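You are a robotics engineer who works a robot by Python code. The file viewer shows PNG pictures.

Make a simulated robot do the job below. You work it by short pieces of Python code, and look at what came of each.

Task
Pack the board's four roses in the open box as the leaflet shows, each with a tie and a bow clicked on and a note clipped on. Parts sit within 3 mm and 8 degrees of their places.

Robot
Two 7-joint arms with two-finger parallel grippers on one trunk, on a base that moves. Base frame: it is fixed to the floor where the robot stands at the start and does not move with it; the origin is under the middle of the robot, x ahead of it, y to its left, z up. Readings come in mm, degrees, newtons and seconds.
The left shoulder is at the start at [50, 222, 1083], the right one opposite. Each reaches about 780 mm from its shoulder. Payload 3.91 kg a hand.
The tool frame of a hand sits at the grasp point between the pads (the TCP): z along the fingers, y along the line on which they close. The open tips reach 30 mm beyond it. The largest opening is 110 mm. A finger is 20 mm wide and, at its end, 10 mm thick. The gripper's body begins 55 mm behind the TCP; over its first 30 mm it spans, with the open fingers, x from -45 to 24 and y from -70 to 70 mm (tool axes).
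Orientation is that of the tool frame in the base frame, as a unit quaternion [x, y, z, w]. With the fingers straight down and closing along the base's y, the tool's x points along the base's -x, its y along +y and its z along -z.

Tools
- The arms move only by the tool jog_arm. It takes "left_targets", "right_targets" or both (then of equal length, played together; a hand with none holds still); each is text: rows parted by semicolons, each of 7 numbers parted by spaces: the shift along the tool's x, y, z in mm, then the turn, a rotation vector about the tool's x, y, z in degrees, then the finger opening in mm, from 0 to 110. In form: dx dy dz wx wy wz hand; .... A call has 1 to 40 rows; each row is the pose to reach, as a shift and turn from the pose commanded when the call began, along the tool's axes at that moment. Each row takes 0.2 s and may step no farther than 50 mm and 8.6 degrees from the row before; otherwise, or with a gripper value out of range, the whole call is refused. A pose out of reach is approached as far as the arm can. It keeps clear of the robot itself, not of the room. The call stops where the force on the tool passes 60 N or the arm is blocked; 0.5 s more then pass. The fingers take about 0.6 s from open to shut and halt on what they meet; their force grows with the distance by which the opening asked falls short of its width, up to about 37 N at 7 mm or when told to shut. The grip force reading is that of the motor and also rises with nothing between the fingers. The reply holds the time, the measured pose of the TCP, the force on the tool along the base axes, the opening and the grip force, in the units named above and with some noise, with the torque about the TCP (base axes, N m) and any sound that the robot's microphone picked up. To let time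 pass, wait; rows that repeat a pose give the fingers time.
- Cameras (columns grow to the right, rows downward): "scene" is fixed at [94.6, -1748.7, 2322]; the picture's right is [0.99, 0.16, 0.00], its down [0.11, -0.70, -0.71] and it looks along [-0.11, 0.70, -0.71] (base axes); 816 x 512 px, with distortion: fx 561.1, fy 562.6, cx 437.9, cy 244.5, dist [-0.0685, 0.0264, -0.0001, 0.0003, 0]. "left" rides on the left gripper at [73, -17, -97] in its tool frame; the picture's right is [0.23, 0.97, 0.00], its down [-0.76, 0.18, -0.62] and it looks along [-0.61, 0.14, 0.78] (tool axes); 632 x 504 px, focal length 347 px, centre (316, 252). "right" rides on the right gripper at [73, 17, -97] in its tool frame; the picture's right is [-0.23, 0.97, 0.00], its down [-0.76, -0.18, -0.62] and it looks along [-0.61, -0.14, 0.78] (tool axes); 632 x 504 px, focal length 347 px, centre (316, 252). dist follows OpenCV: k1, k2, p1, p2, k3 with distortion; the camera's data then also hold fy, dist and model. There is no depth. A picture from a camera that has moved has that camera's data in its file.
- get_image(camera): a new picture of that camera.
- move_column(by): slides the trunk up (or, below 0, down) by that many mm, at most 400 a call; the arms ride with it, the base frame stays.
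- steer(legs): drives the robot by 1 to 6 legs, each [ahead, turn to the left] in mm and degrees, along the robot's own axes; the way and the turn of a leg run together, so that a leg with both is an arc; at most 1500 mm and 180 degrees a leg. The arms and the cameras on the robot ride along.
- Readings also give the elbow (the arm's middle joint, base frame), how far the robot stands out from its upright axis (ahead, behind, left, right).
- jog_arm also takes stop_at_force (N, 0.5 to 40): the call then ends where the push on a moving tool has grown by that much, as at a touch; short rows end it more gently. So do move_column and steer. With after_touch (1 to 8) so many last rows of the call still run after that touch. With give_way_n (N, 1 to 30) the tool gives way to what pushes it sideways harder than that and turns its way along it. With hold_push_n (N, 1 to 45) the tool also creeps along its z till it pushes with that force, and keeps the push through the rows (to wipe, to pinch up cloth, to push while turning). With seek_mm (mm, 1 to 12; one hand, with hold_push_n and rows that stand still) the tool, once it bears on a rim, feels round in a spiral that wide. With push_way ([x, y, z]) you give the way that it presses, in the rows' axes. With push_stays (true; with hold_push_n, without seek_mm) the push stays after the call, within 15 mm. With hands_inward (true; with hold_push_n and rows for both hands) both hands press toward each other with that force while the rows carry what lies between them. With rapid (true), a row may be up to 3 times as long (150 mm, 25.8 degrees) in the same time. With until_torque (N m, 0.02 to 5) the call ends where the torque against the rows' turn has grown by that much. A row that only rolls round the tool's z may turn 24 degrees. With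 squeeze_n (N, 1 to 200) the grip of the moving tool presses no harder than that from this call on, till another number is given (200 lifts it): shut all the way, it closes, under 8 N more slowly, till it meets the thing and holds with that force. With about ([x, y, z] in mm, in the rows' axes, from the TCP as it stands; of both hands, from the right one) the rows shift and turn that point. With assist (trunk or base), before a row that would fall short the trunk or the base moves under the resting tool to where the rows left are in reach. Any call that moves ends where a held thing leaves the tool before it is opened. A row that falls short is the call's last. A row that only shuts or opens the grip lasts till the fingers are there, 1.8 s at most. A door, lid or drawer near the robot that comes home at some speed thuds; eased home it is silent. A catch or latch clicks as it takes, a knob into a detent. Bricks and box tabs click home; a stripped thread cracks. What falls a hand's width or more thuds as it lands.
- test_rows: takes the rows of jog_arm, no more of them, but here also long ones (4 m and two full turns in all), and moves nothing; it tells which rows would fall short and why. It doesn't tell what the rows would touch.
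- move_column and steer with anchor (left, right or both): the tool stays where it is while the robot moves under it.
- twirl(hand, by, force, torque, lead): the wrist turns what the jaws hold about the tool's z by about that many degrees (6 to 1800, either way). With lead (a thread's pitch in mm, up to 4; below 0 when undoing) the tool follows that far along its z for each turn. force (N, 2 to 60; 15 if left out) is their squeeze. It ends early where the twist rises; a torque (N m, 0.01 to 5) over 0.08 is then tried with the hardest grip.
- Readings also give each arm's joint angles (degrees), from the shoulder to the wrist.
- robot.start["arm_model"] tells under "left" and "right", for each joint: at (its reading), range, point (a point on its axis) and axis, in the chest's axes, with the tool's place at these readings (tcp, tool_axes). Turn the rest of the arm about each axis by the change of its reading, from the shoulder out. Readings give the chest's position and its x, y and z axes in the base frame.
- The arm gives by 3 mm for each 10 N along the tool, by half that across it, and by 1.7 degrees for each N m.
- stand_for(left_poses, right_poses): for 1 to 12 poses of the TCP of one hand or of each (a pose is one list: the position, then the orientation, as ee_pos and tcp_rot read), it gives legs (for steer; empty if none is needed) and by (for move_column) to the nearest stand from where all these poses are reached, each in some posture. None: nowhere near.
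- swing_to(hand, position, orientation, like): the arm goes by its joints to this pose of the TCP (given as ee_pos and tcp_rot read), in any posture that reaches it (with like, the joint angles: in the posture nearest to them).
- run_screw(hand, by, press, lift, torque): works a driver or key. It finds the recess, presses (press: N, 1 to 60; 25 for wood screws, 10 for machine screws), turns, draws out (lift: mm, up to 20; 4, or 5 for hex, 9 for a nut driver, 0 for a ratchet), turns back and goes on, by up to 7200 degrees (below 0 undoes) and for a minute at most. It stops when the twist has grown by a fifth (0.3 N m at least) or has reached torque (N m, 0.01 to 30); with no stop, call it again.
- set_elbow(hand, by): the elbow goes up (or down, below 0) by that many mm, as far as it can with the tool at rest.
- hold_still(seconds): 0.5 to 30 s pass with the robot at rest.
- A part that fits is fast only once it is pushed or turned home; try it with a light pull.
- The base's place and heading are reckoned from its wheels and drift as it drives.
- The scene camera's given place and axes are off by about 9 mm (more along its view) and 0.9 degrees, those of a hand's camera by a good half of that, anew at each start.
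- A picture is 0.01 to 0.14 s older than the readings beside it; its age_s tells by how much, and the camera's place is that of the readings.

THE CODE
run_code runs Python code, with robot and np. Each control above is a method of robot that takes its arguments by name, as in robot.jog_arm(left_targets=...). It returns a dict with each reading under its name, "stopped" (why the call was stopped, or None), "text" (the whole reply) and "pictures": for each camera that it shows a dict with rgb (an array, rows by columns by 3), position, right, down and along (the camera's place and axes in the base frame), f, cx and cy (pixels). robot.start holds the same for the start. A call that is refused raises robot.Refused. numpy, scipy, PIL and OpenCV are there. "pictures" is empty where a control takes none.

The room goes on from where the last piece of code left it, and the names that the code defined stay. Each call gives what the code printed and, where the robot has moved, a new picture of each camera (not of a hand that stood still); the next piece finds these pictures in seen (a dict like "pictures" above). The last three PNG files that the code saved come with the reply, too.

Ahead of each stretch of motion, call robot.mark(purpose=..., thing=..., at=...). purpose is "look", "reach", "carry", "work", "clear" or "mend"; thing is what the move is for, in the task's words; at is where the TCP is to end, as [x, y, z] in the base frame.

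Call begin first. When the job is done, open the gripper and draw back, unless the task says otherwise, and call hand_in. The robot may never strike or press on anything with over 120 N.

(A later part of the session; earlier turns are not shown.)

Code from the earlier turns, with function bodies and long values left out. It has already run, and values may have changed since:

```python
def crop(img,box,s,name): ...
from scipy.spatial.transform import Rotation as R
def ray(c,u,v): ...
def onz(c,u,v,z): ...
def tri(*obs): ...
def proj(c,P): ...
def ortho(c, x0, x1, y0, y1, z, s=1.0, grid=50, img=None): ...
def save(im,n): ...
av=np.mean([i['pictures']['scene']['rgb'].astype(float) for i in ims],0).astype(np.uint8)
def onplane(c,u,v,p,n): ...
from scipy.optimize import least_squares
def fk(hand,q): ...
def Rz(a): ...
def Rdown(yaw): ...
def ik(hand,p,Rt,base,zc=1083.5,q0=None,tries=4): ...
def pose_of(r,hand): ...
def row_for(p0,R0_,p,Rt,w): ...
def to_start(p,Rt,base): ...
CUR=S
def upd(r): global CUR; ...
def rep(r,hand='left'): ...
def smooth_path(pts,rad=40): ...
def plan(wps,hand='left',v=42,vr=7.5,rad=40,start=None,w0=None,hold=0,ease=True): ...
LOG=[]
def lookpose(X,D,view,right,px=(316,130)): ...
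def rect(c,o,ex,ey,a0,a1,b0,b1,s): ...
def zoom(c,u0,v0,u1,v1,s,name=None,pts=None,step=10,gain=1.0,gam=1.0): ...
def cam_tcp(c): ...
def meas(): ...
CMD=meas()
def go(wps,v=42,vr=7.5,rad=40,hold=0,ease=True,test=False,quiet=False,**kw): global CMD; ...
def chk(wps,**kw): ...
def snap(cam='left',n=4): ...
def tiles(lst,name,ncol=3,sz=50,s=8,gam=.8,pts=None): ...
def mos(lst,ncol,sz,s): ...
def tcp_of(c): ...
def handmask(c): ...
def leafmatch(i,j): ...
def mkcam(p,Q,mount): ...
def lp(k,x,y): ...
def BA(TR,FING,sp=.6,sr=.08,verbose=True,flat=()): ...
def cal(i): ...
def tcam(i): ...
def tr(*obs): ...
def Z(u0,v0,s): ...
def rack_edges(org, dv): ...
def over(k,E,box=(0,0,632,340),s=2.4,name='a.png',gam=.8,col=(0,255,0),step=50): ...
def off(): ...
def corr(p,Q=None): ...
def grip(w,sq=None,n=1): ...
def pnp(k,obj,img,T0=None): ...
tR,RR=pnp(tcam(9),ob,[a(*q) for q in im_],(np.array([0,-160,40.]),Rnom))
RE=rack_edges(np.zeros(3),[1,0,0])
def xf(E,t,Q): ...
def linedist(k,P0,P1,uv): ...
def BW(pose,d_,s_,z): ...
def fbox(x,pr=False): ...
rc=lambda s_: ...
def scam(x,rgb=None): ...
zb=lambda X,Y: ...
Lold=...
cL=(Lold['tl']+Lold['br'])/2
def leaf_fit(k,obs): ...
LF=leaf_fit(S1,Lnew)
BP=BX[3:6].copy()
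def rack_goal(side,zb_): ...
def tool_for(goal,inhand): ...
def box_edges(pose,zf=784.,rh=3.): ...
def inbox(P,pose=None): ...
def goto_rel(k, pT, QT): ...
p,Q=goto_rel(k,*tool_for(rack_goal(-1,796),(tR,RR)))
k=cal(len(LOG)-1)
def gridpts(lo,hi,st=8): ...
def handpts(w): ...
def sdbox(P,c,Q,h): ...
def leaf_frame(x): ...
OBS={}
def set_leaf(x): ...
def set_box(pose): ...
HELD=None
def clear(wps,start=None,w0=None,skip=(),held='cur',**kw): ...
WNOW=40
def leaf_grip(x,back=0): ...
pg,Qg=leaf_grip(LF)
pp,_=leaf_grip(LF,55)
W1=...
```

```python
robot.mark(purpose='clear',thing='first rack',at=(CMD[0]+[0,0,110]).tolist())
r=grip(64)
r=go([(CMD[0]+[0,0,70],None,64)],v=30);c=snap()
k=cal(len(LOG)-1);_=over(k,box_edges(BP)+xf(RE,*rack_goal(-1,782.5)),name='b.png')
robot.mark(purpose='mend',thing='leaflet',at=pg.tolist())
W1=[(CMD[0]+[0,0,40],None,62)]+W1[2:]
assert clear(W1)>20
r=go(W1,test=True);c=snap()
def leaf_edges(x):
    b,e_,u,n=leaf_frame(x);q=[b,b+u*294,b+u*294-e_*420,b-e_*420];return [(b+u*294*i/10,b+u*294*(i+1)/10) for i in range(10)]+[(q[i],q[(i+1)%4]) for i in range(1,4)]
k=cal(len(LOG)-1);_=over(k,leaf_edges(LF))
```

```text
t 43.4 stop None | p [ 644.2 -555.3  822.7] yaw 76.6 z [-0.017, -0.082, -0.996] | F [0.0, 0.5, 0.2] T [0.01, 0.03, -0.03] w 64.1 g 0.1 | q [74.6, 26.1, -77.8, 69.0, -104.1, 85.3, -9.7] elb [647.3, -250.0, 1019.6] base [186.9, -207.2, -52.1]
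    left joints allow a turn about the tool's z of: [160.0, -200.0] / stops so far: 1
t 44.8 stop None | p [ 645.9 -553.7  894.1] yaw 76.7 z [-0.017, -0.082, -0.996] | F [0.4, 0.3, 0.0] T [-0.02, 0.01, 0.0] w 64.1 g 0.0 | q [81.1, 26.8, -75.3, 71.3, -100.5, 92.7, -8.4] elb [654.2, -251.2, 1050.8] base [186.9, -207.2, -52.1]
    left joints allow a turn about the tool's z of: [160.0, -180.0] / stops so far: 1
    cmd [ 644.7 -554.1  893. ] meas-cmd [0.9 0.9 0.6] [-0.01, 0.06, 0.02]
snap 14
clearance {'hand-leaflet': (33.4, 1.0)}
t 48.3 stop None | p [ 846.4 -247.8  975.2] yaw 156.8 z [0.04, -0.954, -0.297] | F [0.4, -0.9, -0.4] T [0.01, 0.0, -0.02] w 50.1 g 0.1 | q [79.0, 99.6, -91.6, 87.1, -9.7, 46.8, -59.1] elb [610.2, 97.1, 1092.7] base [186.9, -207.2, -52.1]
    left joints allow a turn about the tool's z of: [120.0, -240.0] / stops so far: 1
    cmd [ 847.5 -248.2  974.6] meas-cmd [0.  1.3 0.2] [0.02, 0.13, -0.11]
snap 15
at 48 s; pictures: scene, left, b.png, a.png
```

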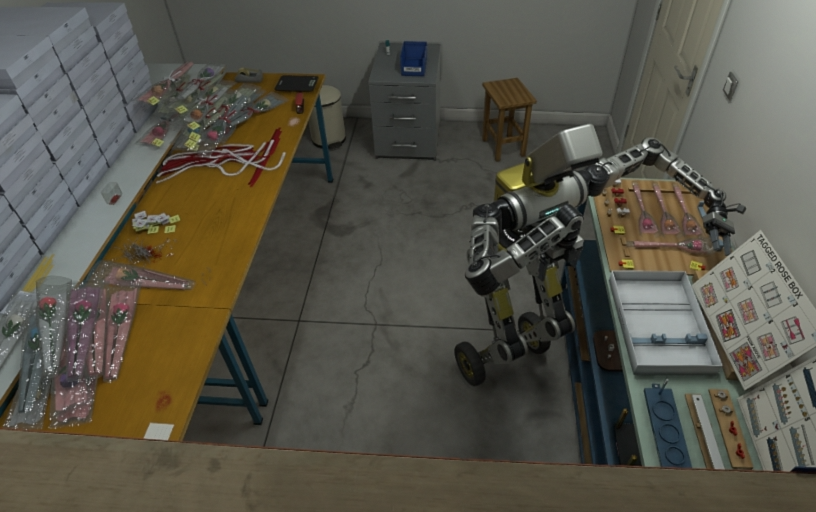

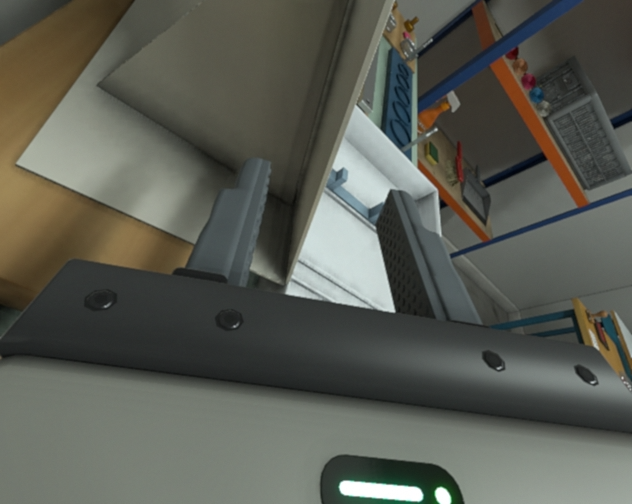

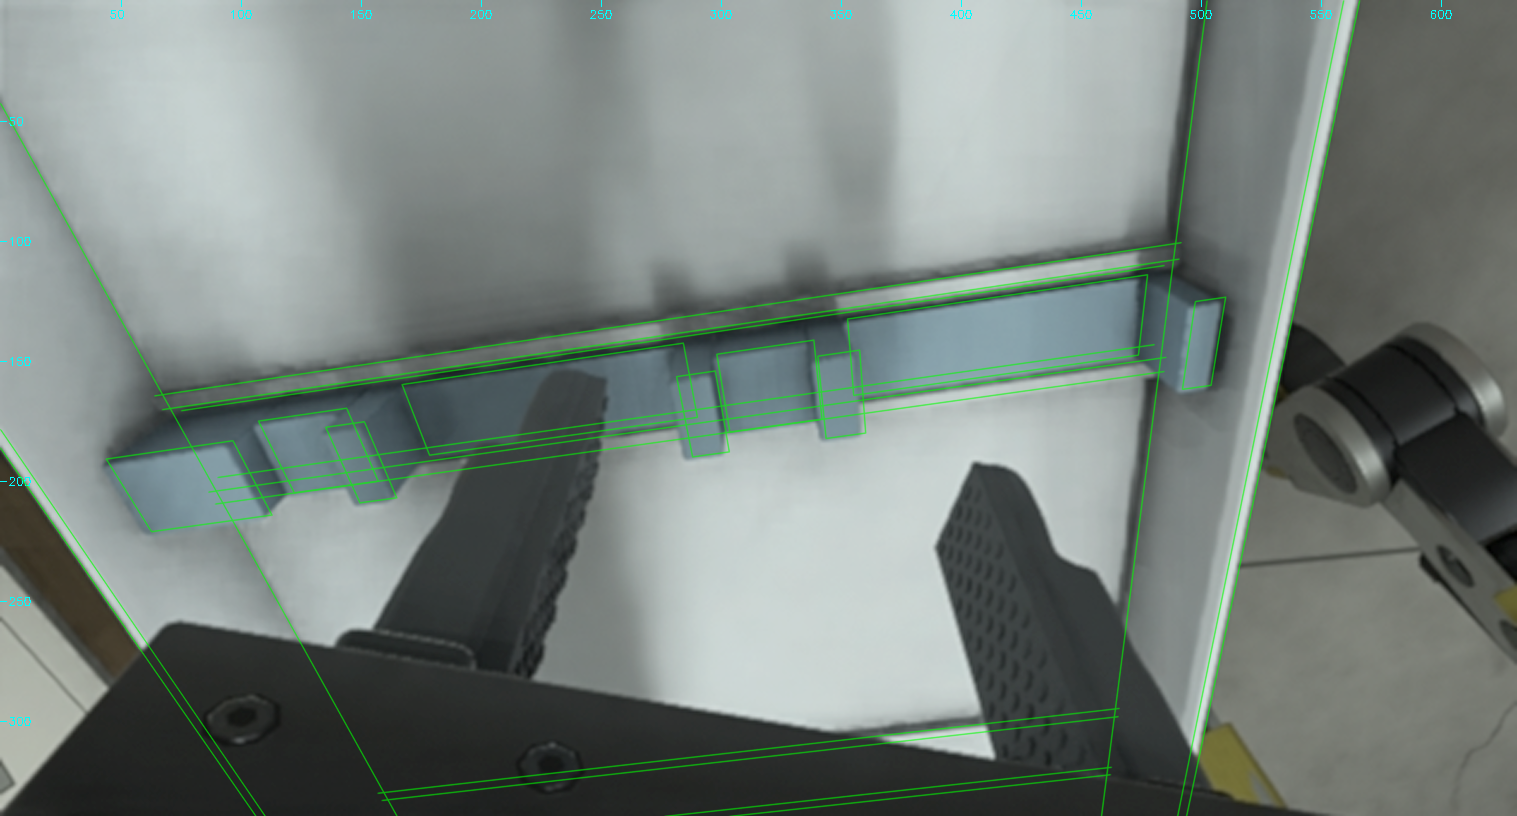

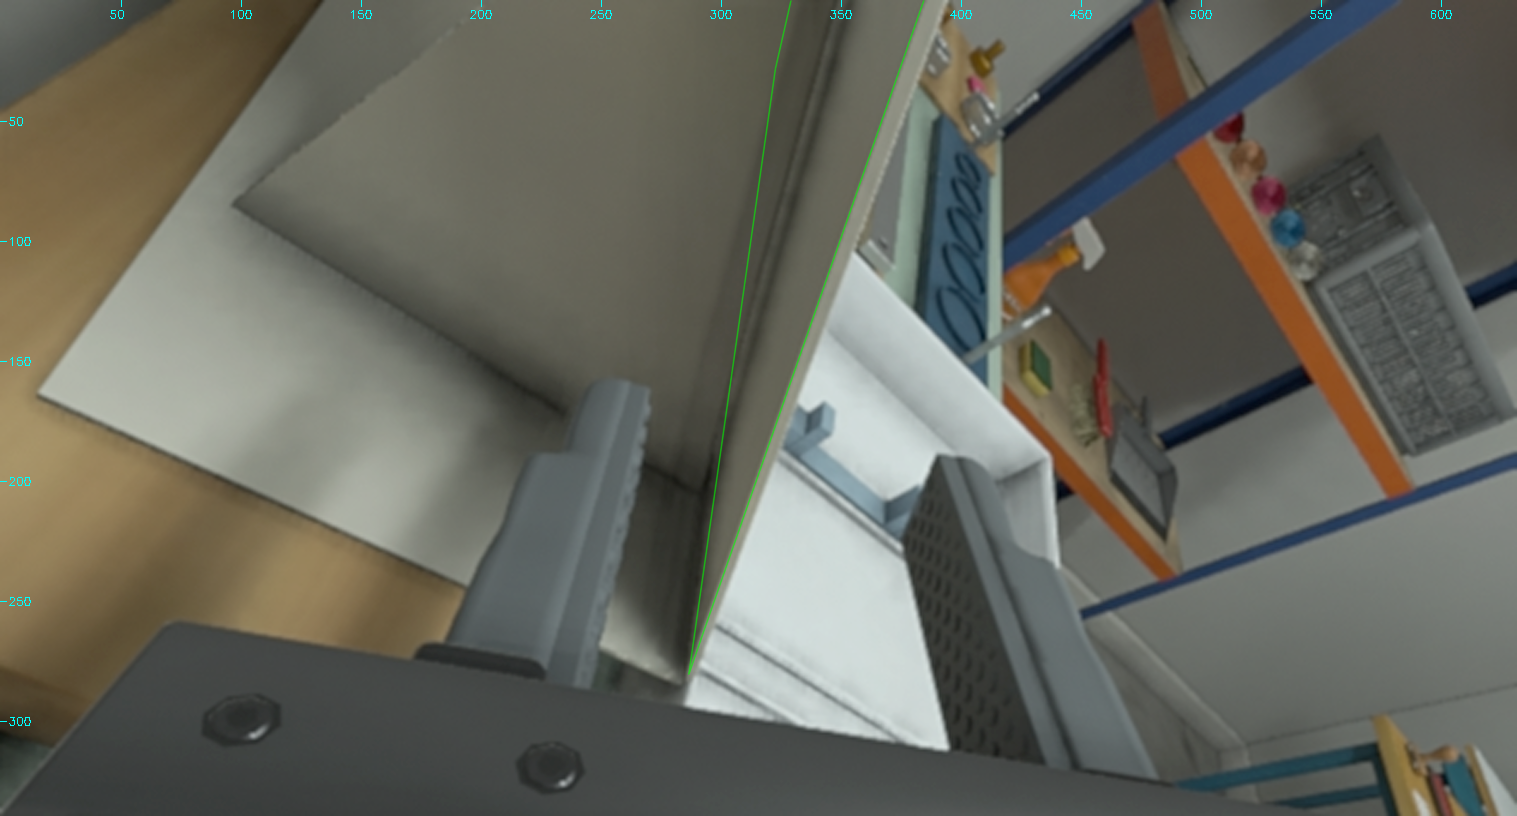

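```python
def lg(x,back=0):
    p,Q=leaf_grip(x,back);return p+leaf_frame(x)[3]*2.0,Q
robot.mark(purpose='mend',thing='leaflet',at=lg(LF)[0].tolist())
r=go([(*lg(LF),26)],v=18)
r=grip(0,20)
if 0.5<r['left_width']<8:
    robot.mark(purpose='mend',thing='leaflet',at=lg(LF*.04)[0].tolist())
    r=go([(*lg(LF*f_),None) for f_ in(.75,.5,.25,.04)],v=5,vr=1,rad=5,stop_at_force=15)
sc2=snap('scene',8);c=snap()
save(np.hstack([zoom(av,660,200,816,420,4.5,step=20),zoom(sc2,660,200,816,420,4.5,step=20)]),'a.png')
```

```text
t 49.8 stop None | p [ 847.9 -300.9  961.9] yaw 157.1 z [0.044, -0.954, -0.295] | F [0.2, 0.5, 0.5] T [-0.01, 0.02, -0.02] w 25.7 g 0.0 | q [77.8, 92.7, -91.7, 87.2, -9.2, 39.4, -59.1] elb [635.5, 67.4, 1084.1] base [186.9, -207.2, -52.1]
    left joints allow a turn about the tool's z of: [110.0, -230.0] / stops so far: 1
    cmd [ 848.2 -301.1  959.3] meas-cmd [0.4 0.6 2.1] [-0.12, 0.14, 0.06]
t 51.1 stop None | p [ 848.1 -300.8  961.8] yaw 157.0 z [0.045, -0.953, -0.299] | F [0.3, -0.2, 0.6] T [0.09, -0.04, 0.1] w 2.8 g 25.2 | q [77.8, 92.7, -91.6, 87.4, -9.5, 39.1, -58.9] elb [635.5, 67.4, 1084.1] base [186.9, -207.2, -52.1]
    left joints allow a turn about the tool's z of: [110.0, -230.0] / stops so far: 1
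t 55.0 stop None | p [ 881.2 -233.4  960.4] yaw 150.0 z [-0.069, -0.952, -0.299] | F [0.6, -0.6, -0.6] T [0.01, -0.01, 0.03] w 2.9 g 18.9 | q [76.3, 91.1, -91.2, 67.8, -6.9, 63.4, -65.4] elb [635.0, 62.3, 1082.7] base [186.9, -207.2, -52.1]
    left joints allow a turn about the tool's z of: [100.0, -230.0] / stops so far: 1
    cmd [ 880.4 -231.1  959.3] meas-cmd [ 0.9 -1.1  0.8] [0.09, -0.09, 0.03]
snap 16
snap 17
at 55 s; pictures: scene, left, a.png
```

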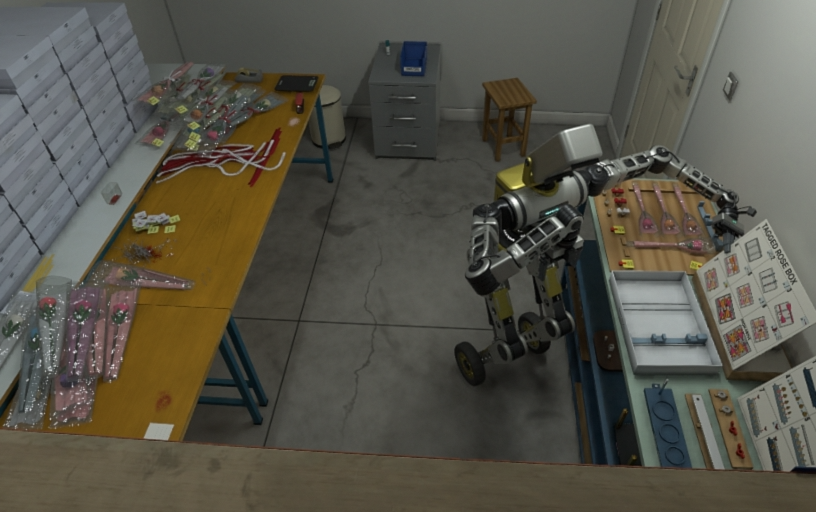

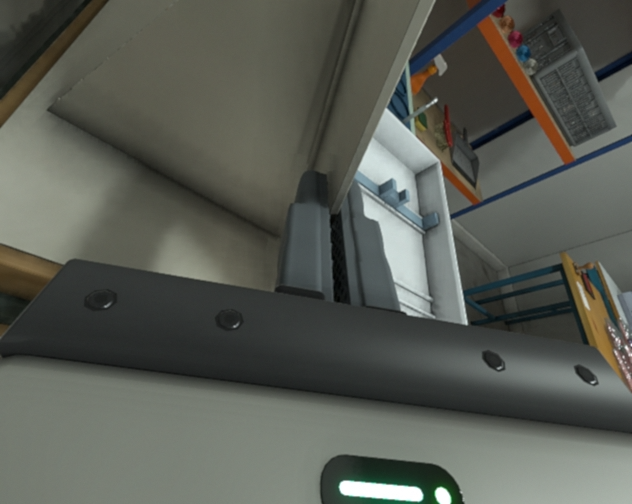

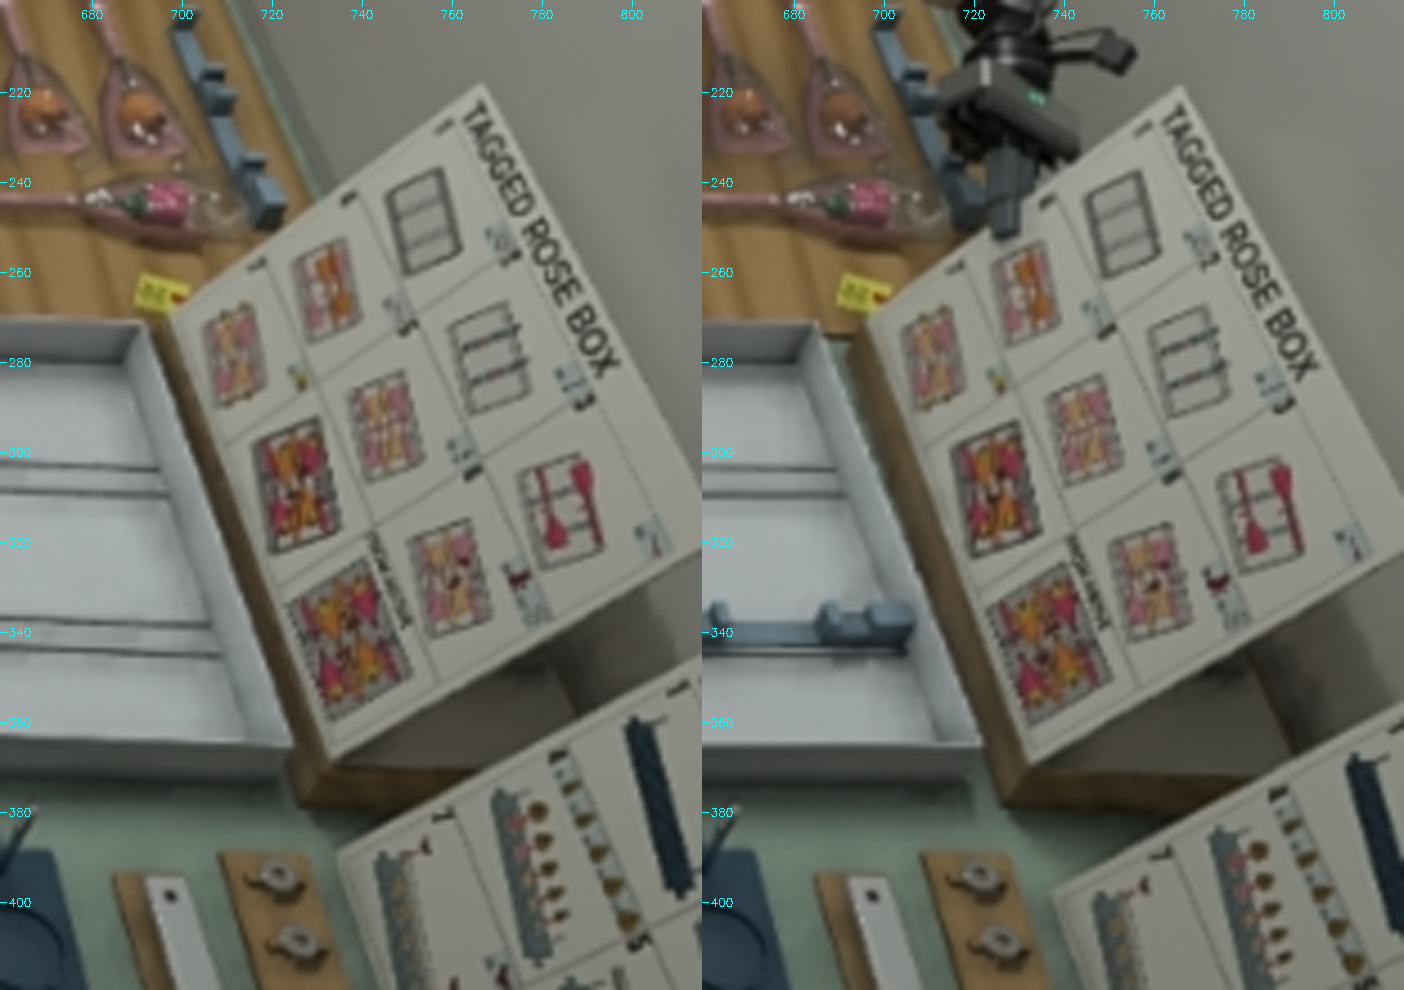

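```python
set_leaf(LF*.05)
k=cal(7);a=Z(0,0,2.4)
print([onz(k,*a(*q),0) for q in[(445,415),(445,520),(300,610),(420,425)]])
save(np.hstack([zoom(LOG[7],0,140,260,300,3,step=20,gam=.7),zoom(LOG[17],0,0,200,160,3,step=20,gam=.6)]),'a.png')
save(zoom(sc2,590,0,816,260,4,step=20,gam=.7),'b.png')
```

```text
[array([930.5, 828.3,   0. ]), array([904.4, 987.6,   0. ]), array([1079. , 1232.7,    0. ]), array([957.6, 854.5,   0. ])]
at 55 s; pictures: a.png, b.png
```

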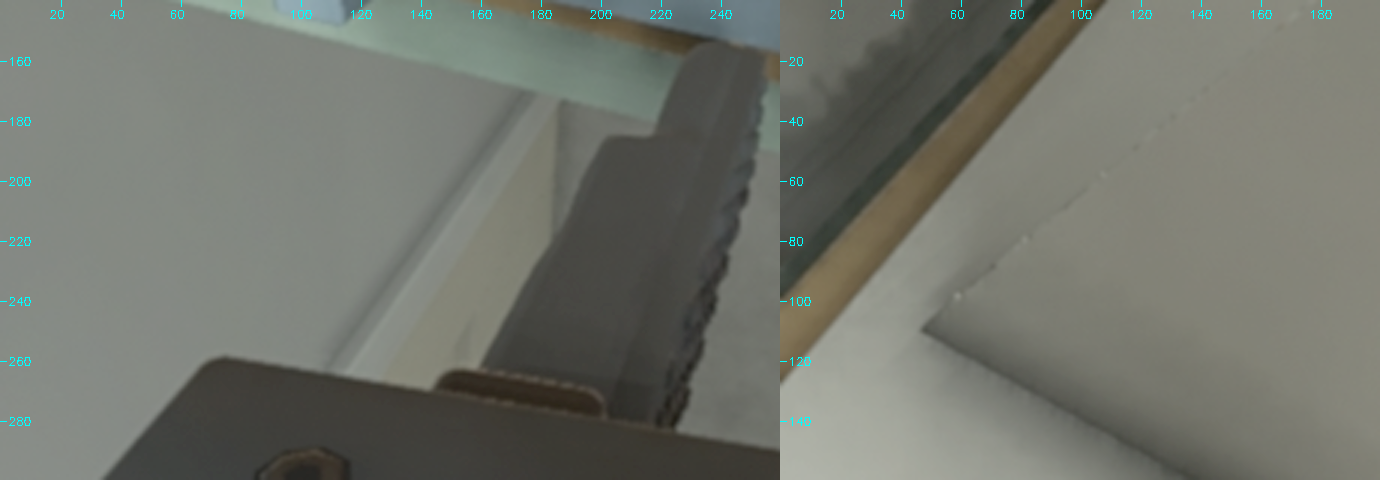

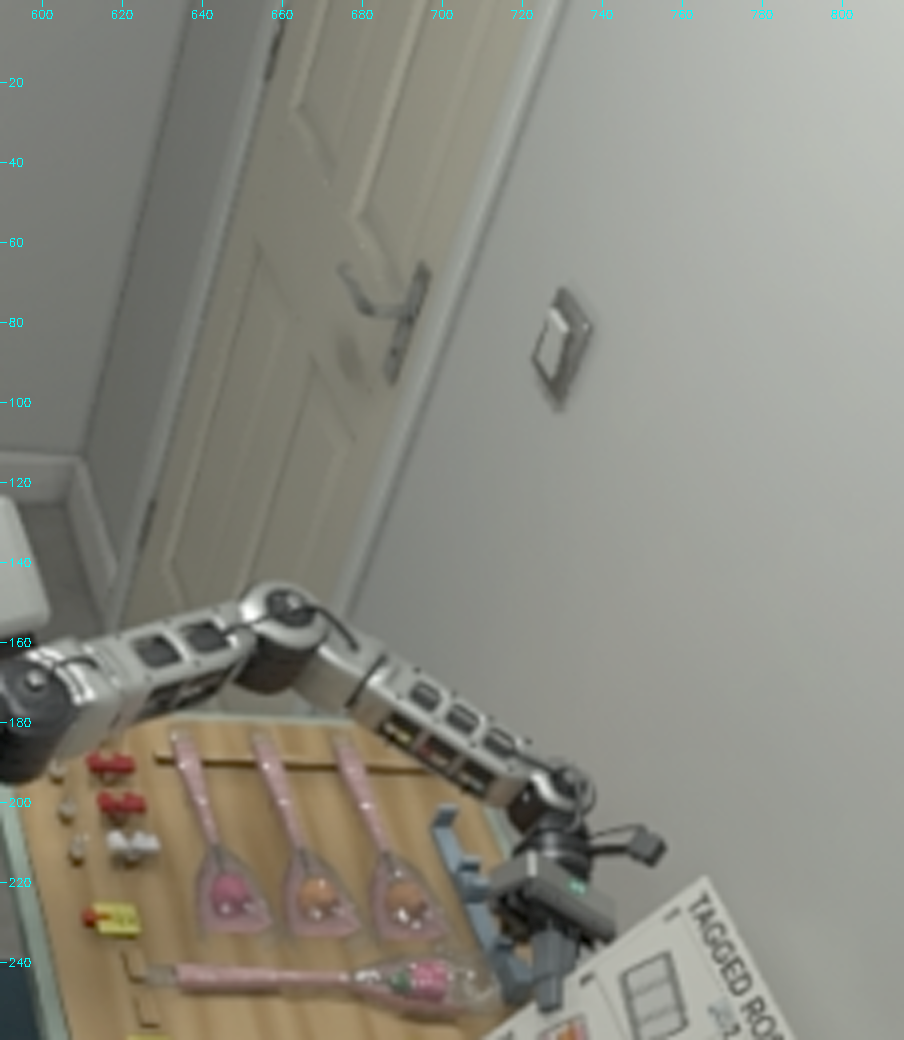

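```python
OBS['wall']=(np.array([1068,0,1000.]),Rz(5.9),np.array([55,1500,1000.]))
def Rtilt(yaw,t): return Rdown(yaw)@R.from_euler('y',t,degrees=True).as_matrix()
Q2=Rtilt(186.9,18);print(np.round(Q2,2).tolist())
c2=np.array([917.6,80.9,808.]);g2=c2-Q2[:,2]*21;print(g2)
pb=CMD[0]-CMD[1][:,2]*55
W=[(CMD[0]-CMD[1][:,2]*12,None,30),(pb,None,40),(pb+[-5,110,0],R.from_matrix([CMD[1],Q2]).mean([.55,.45]).as_matrix(),55),(g2+[-15,-5,75],Q2,62),(g2+[0,0,45],Q2,62)]
print(clear(W,w0=24));clear([(g2,Q2,56)],start=(g2+[0,0,45],Q2),w0=62)
chk(W+[(g2,Q2,56)],w0=24)
```

```text
[[0.94, 0.12, 0.31], [0.11, -0.99, 0.04], [0.31, 0.0, -0.95]]
[911.2  80.1 828. ]
clearance {'hand-leaflet': (10.3, 0.03), 'hand-wall': (21.6, 1.0), 'hand-rack2': (22.3, 1.0), 'hand-rose3': (30.3, 0.95)}
10.3
clearance {'hand-rack2': (-10.0, 1.0), 'hand-table': (14.3, 1.0), 'hand-rose3': (18.2, 1.0), 'hand-wall': (21.6, 0.25)}
18 every row is in reach
at 55 s; pictures: scene
```

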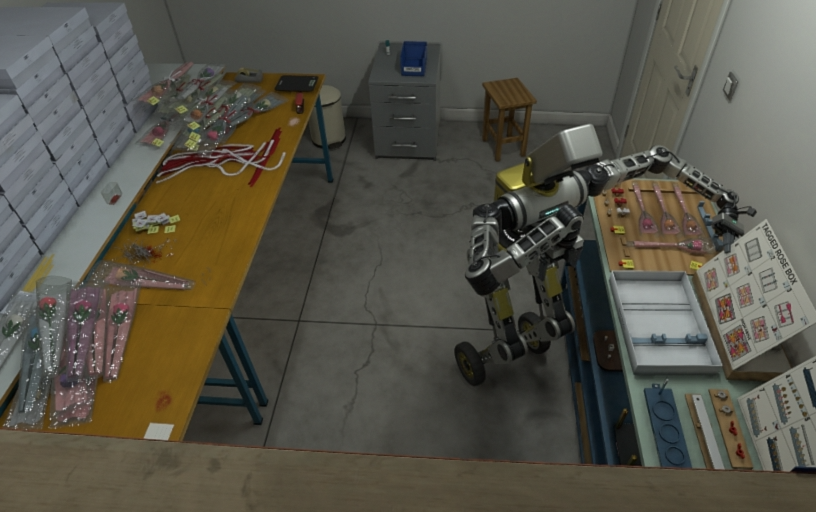

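```python
robot.mark(purpose='clear',thing='leaflet',at=pb.tolist())
r=grip(26)
robot.mark(purpose='reach',thing='second rack',at=g2.tolist())
r=go(W,v=36);c=snap()
d2u=np.array([np.cos(np.radians(96.9)),np.sin(np.radians(96.9)),0]);org2=np.array([917.6,80.9,786.8])-d2u*160
k=cal(len(LOG)-1);_=over(k,rack_edges(org2,d2u))
```

```text
t 55.5 stop None | p [ 881.6 -232.   960.6] yaw 150.0 z [-0.069, -0.952, -0.299] | F [0.3, -0.2, 0.3] T [0.01, 0.02, 0.01] w 25.8 g 0.1 | q [76.3, 91.3, -91.2, 67.8, -6.8, 63.6, -65.5] elb [640.0, 65.0, 1085.2] base [186.9, -207.2, -52.1]
    left joints allow a turn about the tool's z of: [100.0, -230.0] / stops so far: 1
t 59.5 stop None | p [912.4  79.3 874.8] yaw -172.9 z [0.303, 0.039, -0.952] | F [0.6, -1.1, -0.1] T [0.02, 0.02, -0.02] w 61.7 g 0.2 | q [32.1, 111.8, -69.6, 72.5, -65.7, 47.6, 20.3] elb [592.1, 97.9, 1171.8] base [186.9, -207.2, -52.1]
    left joints allow a turn about the tool's z of: [190.0, -220.0] / stops so far: 1
    cmd [911.2  80.1 873. ] meas-cmd [0.8 0.1 2.1] [0.01, 0.21, 0.17]
snap 18
at 60 s; pictures: scene, left, a.png
```

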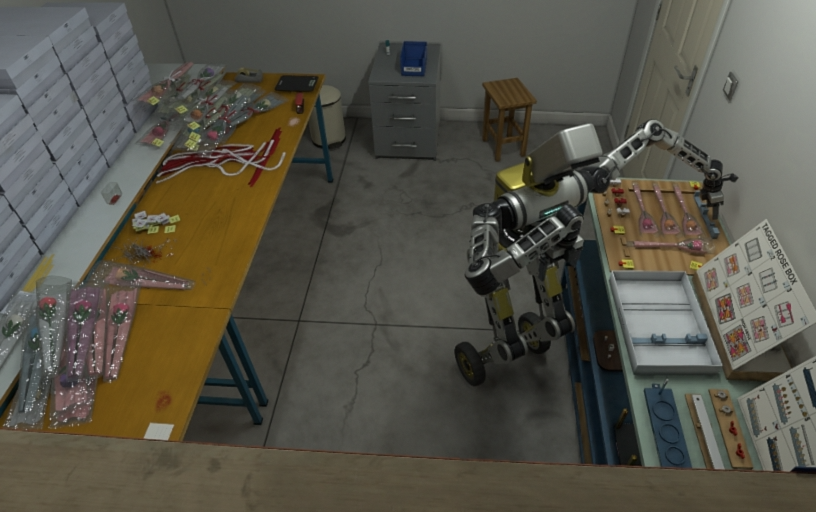

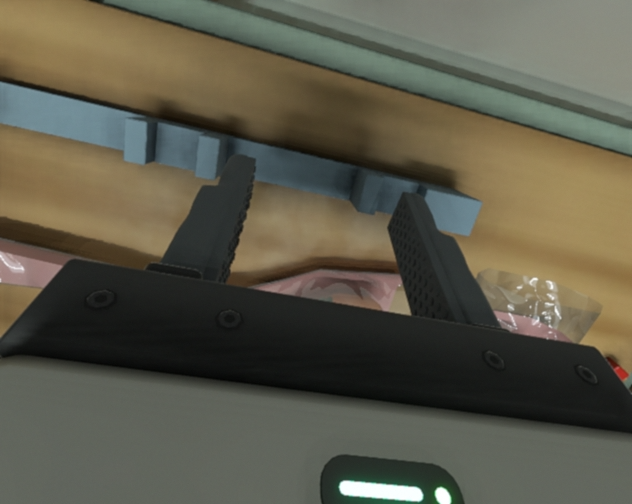

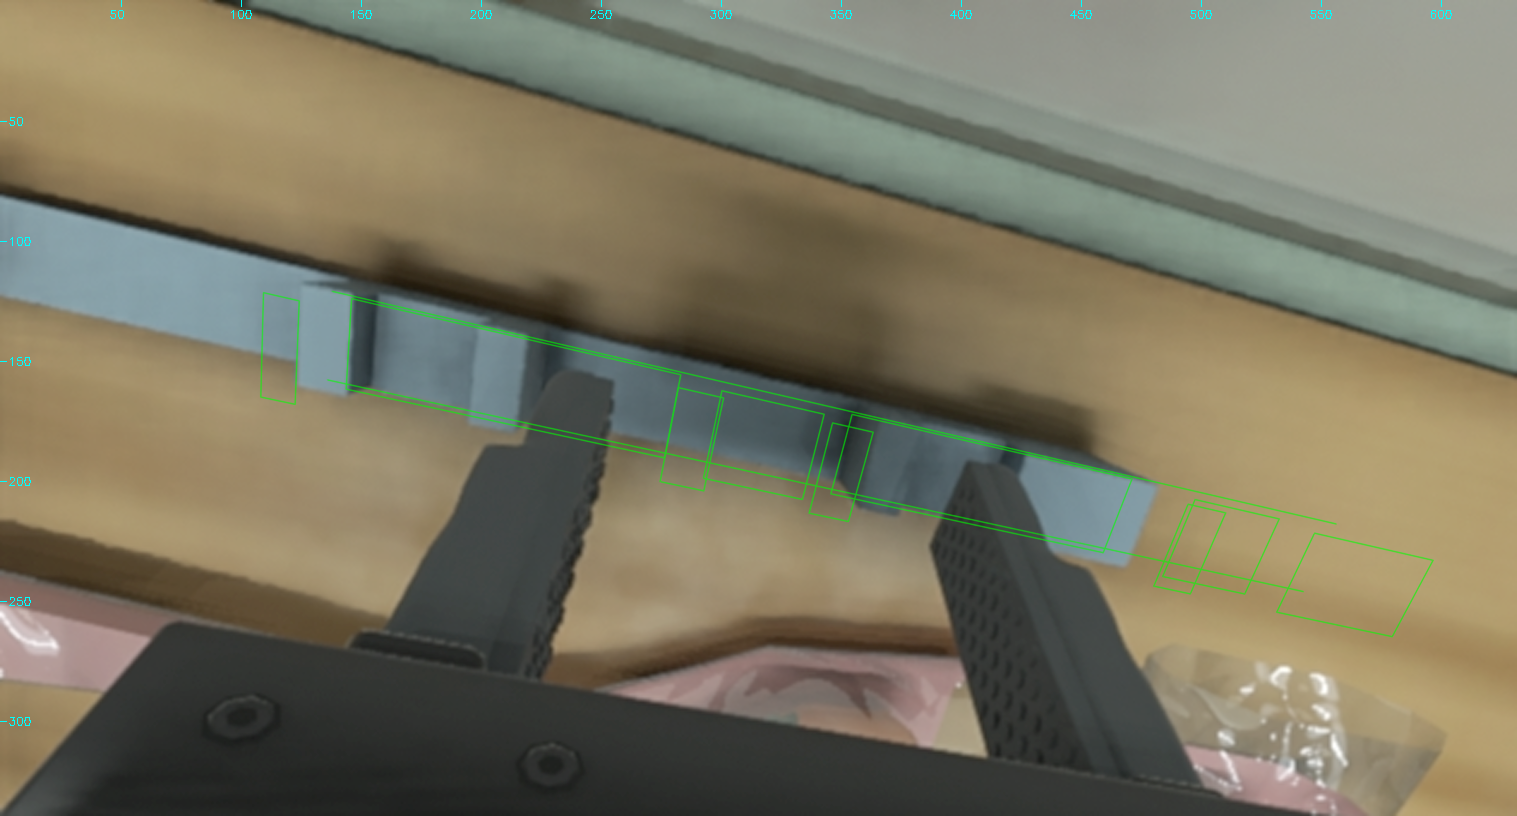

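```python
sc3=snap('scene',8)
save(np.hstack([zoom(x,660,165,760,275,5,step=20,gam=.8) for x in(av,sc2,sc3)]),'a.png')
print(CUR['text'])
a=Z(0,0,2.4)
for q in[(302,284),(353,292),(298,386),(475,322),(528,333),(470,423),(1156,487),(1127,566),(858,508),(898,514)]:print(onz(k,*a(*q),818.8))
```

```text
snap 19
clock: 59.5
left_ee_pos: [912.4, 79.3, 874.8]
left_tcp_rot: [0.986, 0.061, 0.154, -0.01]
left_wrist_force: [0.6, -1.1, -0.1]
left_wrist_torque: [0.02, 0.02, -0.02]
left_width: 61.7
left_grip_force: 0.2
left_joint angles: [32.1, 111.8, -69.6, 72.5, -65.7, 47.6, 20.3]
left_elbow: [592.1, 97.9, 1171.8]
right_ee_pos: [274.3, -537.0, 1078.1]
right_tcp_rot: [0.441, 0.898, 0.001, 0.0]
right_wrist_force: [0.3, 0.3, -0.4]
right_wrist_torque: [-0.01, -0.02, 0.02]
right_width: 110.0
right_grip_force: 0.0
right_joint angles: [100.3, 38.0, -62.6, 119.0, -64.6, 114.4, -91.4]
right_elbow: [57.6, -676.8, 1140.8]
left joints allow a turn about the tool's z of: [190.0, -220.0]
trunk travel left (down, up): [-330.0, 152.0]
robot x, y, heading: [186.9, -207.2, -52.1]
stands out: [366.0, 293.0, 809.0, 460.0]
chest position: [187.3, -207.1, 1089.0]
chest axes: [[0.614, -0.7893, 0.0], [0.7893, 0.614, 0.0], [0.0, 0.0, 1.0]]
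stops so far: 1
[919.3 176.4 818.8]
[921.1 167.2 818.8]
[900.  174.  818.8]
[923.6 144.3 818.8]
[925.1 134.2 818.8]
[904.1 140.8 818.8]
[940.   -3.6 818.8]
[921.5  -6.5 818.8]
[913.7  58.  818.8]
[915.4  49.  818.8]
at 60 s; pictures: a.png
```

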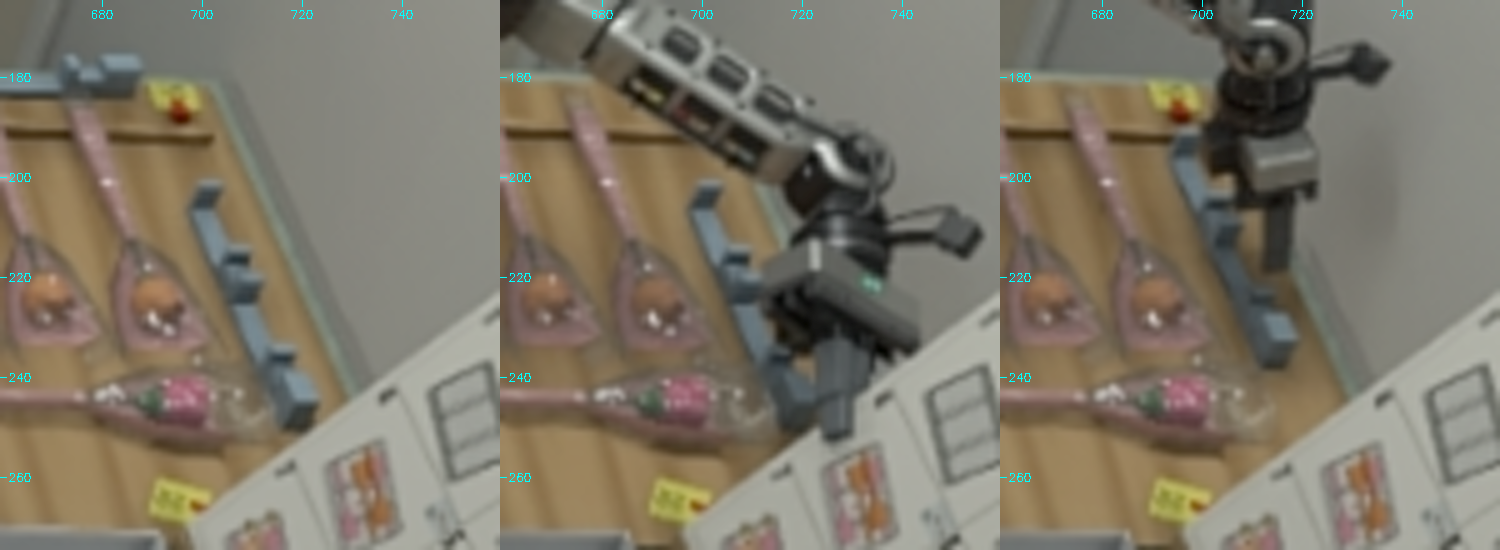

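```python
def fit_planar(k,obj,img,x0,z0):
    obj=np.array(obj,float)
    f=lambda x:(proj(k,obj@Rz(x[2]).T+[x[0],x[1],z0])-img).ravel()
    s=least_squares(f,x0,loss='soft_l1');print('fit',s.x,'rms',np.sqrt(np.mean(s.fun**2)).round(2));return s.x
ob=[(181,-10,32),(171.5,-10,32),(181,10,32),(148,-10,32),(139,-10,32),(148,10,32),(0,-10,32),(0,10,32),(64.5,10,32),(55,10,32)]
x2=fit_planar(k,ob,[a(*q) for q in[(302,284),(353,292),(298,386),(475,322),(528,333),(470,423),(1156,487),(1127,566),(858,508),(898,514)]],[930,-5,96.9],786.8)
d2u=Rz(x2[2])[:,0];org2=np.array([x2[0],x2[1],786.8])
Q2=Rtilt(x2[2]+90,18);c2=org2+d2u*160;c2[2]=808;g2=c2-Q2[:,2]*21;print(g2)
OBS['rack2']=(org2+d2u*131+[0,0,16],Rz(x2[2]),np.array([131,10,16.]))
p,Q=goto_rel(k,g2,Q2)
W=[(p+[0,0,36],Q,60)];clear(W)
robot.mark(purpose='reach',thing='second rack',at=g2.tolist())
r=go(W,v=25,test=True);c=snap()
k=cal(len(LOG)-1);_=over(k,rack_edges(org2,d2u))
```

```text
fit [931.2  -4.6  96.7] rms 0.88
[906.  153.6 828. ]
clearance {'hand-rack2': (11.5, 1.0), 'hand-wall': (20.4, 1.0), 'hand-rose3': (30.7, 1.0)}
t 60.9 stop None | p [905.5 151.8 864.7] yaw -173.1 z [0.31, 0.036, -0.95] | F [0.0, 0.5, 0.7] T [0.02, 0.01, 0.0] w 59.9 g 0.1 | q [40.0, 111.6, -83.5, 63.0, -54.2, 45.8, 3.3] elb [581.7, 109.6, 1164.1] base [186.9, -207.2, -52.1]
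    left joints allow a turn about the tool's z of: [180.0, -220.0] / stops so far: 1
    cmd [905.2 153.5 861.9] meas-cmd [ 0.2 -0.2  2.3] [0.0, -0.11, 0.26]
snap 20
at 61 s; pictures: scene, left, a.png
```

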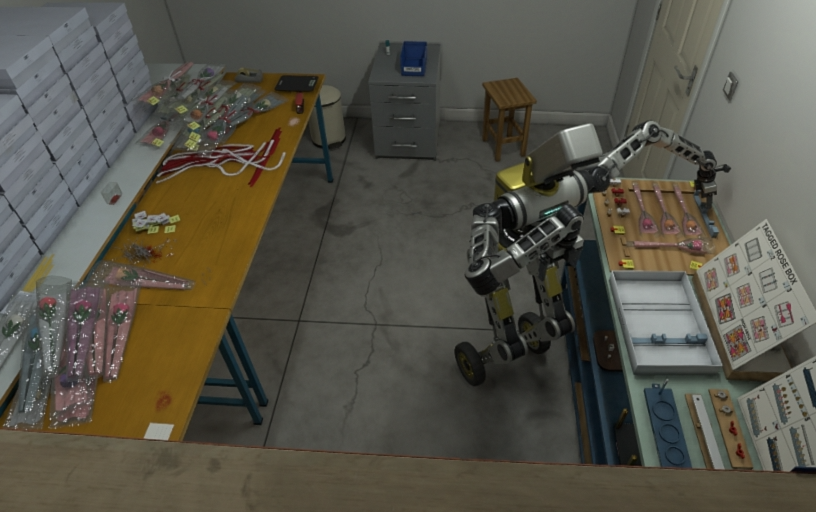

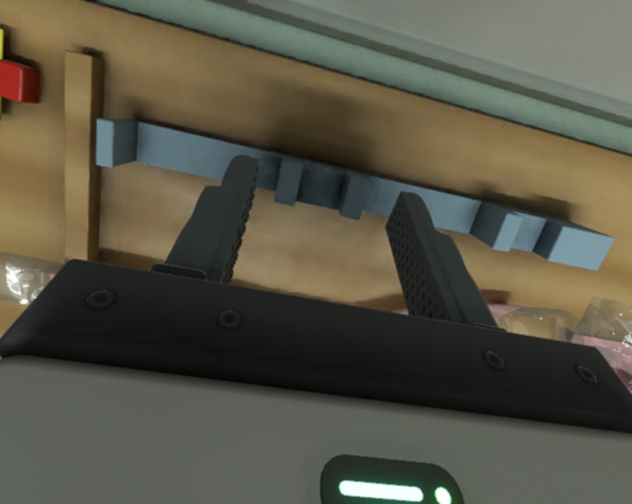

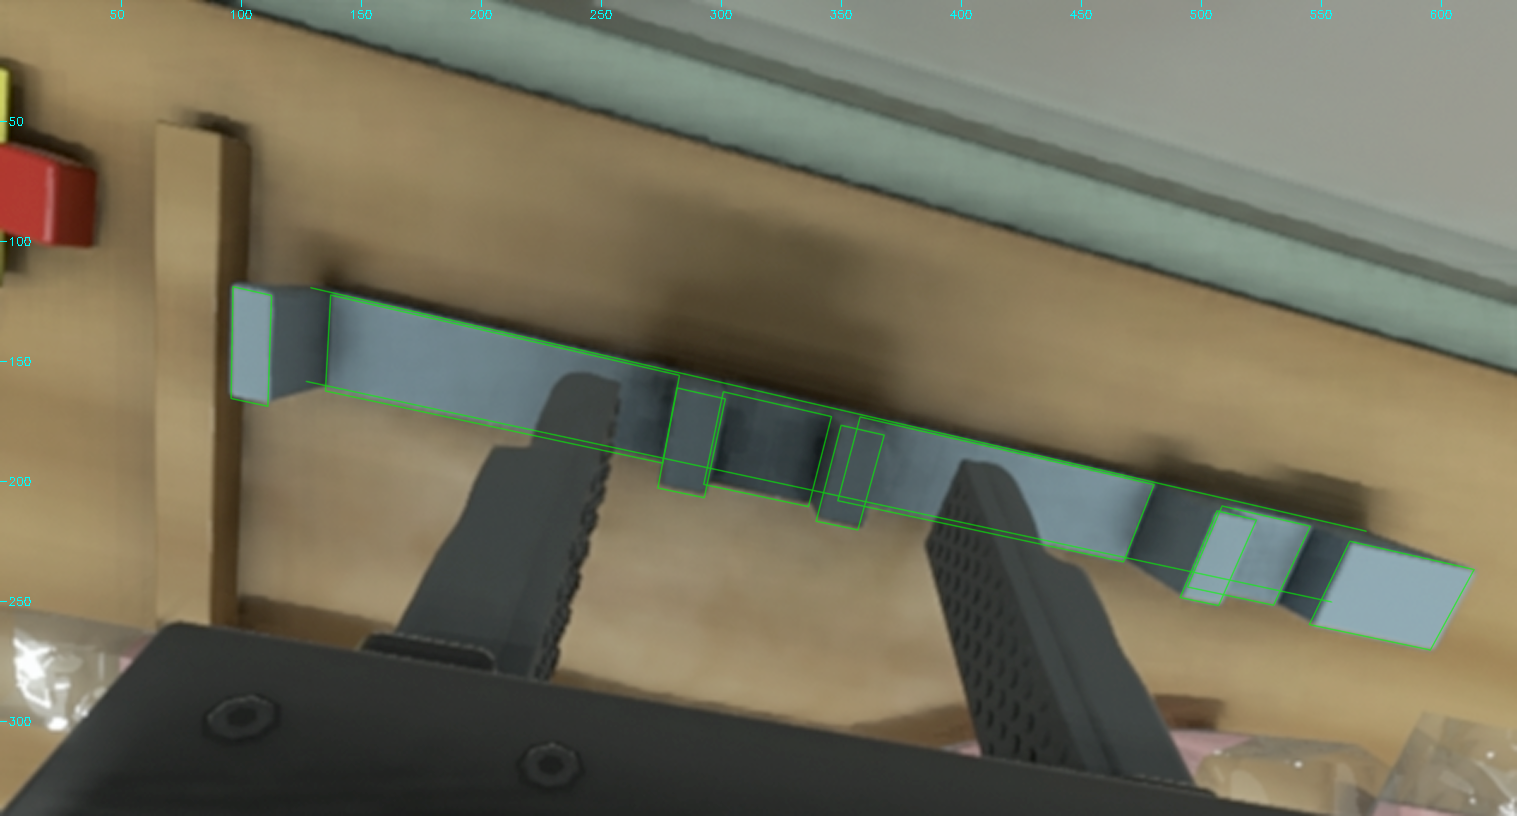

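```python
p,Q=goto_rel(k,g2,Q2)
r=go([(p,Q,56)],v=18)
r=grip(0,25);c=snap();WNOW=42
tR=Q2.T@(org2-g2);RR=Q2.T@Rz(x2[2])
_=over(tcam(len(LOG)-1),xf(RE,tR,RR),box=(0,100,632,340))
HELD=gridpts((0,-10,0),(261.5,10,32),8)@RR.T+tR
pT,QT=tool_for(rack_goal(1,852),(tR,RR));print(pT,np.round(QT,2).tolist())
Qm=R.from_matrix([CMD[1],QT]).mean([.5,.5]).as_matrix()
W=[(CMD[0]+[0,0,60],None,None),(CMD[0]+[-15,0,110],None,None),([760,60,945],Qm,None),([675,-190,945],QT,None),(pT+[0,0,40],QT,None),(pT,QT,None)]
clear(W,rad=60,skip=('rack2',));chk(W,rad=60)
```

```text
t 62.3 stop None | p [905.9 152.9 827.5] yaw -173.4 z [0.301, 0.035, -0.953] | F [-0.2, -0.2, 0.0] T [0.0, 0.02, -0.01] w 56.8 g 0.1 | q [41.2, 107.2, -88.9, 59.7, -51.1, 42.6, 0.7] elb [596.1, 104.8, 1140.8] base [186.9, -207.2, -52.1]
    left joints allow a turn about the tool's z of: [180.0, -220.0] / stops so far: 1
    cmd [905.8 153.8 825.7] meas-cmd [-0.2  0.4  1.7] [-0.01, 0.16, 0.16]
t 63.4 stop None | p [905.9 152.9 827.4] yaw -173.4 z [0.303, 0.037, -0.952] | F [-0.3, 1.2, 0.3] T [0.01, -0.02, 0.03] w 42.4 g 21.4 | q [41.2, 107.2, -88.9, 59.7, -51.1, 42.6, 0.7] elb [596.1, 104.8, 1140.8] base [186.9, -207.2, -52.1]
    left joints allow a turn about the tool's z of: [180.0, -220.0] / stops so far: 1
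snap 21
[ 680.4 -385.6  893.2] [[0.14, -0.99, 0.04], [-0.94, -0.14, -0.31], [0.31, 0.0, -0.95]]
clearance {'load-table': (14.4, 0.02), 'load-box far': (18.0, 1.0), 'load-box near': (18.0, 1.0), 'hand-wall': (19.1, 0.03), 'hand-table': (24.0, 0.02), 'hand-rose3': (25.7, 0.02), 'load-rose4': (25.7, 0.08), 'load-rose3': (33.1, 0.09)}
23 every row is in reach
at 63 s; pictures: scene, left, a.png
```

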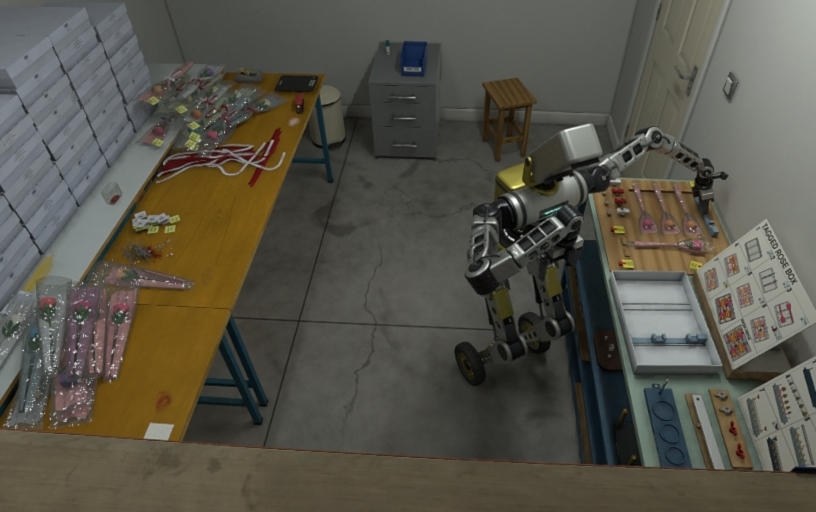

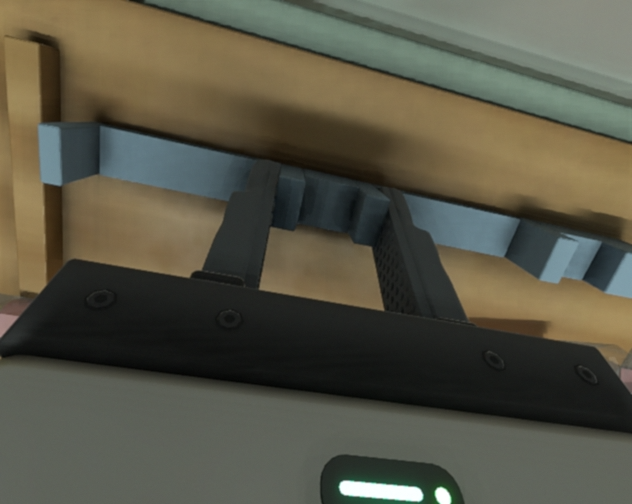

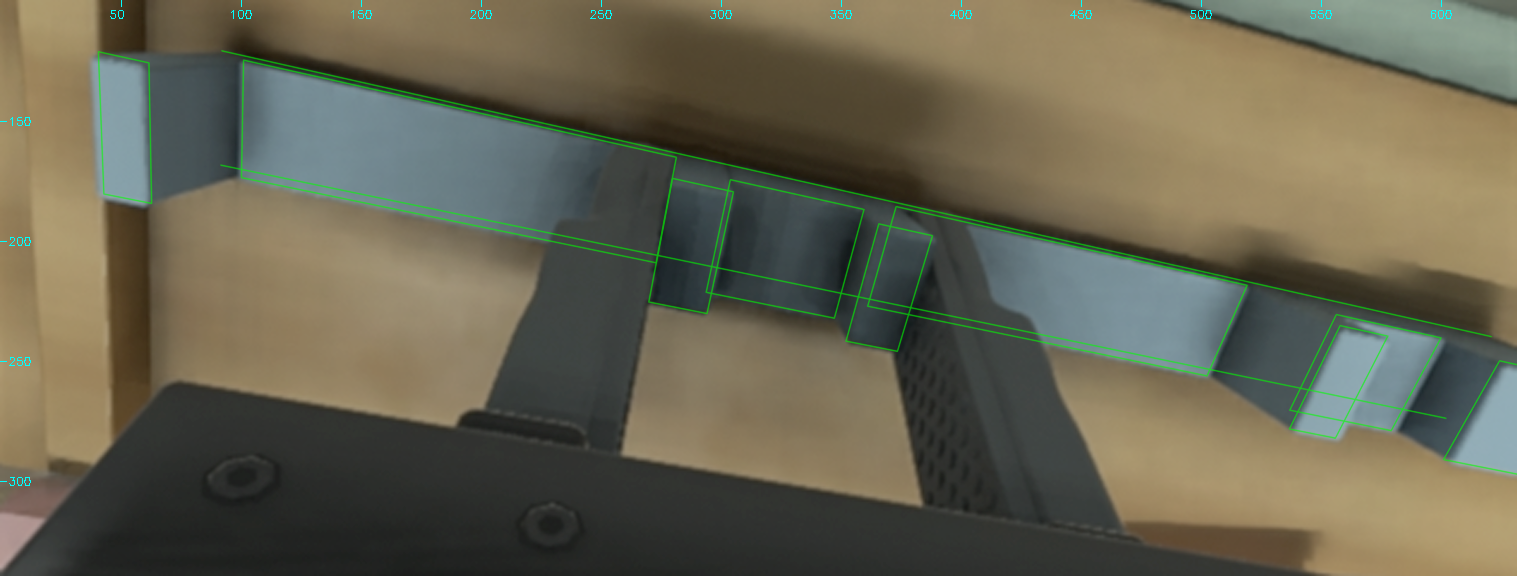

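```python
W=[(CMD[0]+[0,0,60],None,None),(CMD[0]+[-15,0,125],None,None),([760,60,965],Qm,None),([675,-190,965],QT,None),(pT+[0,0,55],QT,None),(pT,QT,None)]
robot.mark(purpose='carry',thing='second rack',at=(pT-[0,0,69.5]).tolist())
r=go(W,rad=60,v=38,test=True);c=snap();del OBS['rack2']
k=cal(len(LOG)-1)
print([inbox(k['tcp']+k['Rt']@(tR+RR@[s_,0,0])) for s_ in(0,261.5)])
_=over(k,box_edges(BP)+xf(xf(RE,tR,RR),k['tcp'],k['Rt']))
```

```text
t 69.2 stop None | p [ 680.8 -386.9  894.7] yaw 98.6 z [0.045, -0.302, -0.952] | F [-0.1, 0.7, -1.5] T [-0.01, -0.01, 0.0] w 42.4 g 21.6 | q [42.1, 57.0, -32.4, 113.3, -110.7, 94.4, 10.2] elb [663.6, -60.5, 973.7] base [186.9, -207.2, -52.1]
    left joints allow a turn about the tool's z of: [180.0, -170.0] / stops so far: 1
    cmd [ 680.4 -385.6  893.2] meas-cmd [ 0.5 -1.   1.3] [0.15, 0.07, 0.29]
snap 22
[array([-130.5,   73.3,  853.4]), array([131. ,  74.6, 853.2])]
at 69 s; pictures: scene, left, a.png
```

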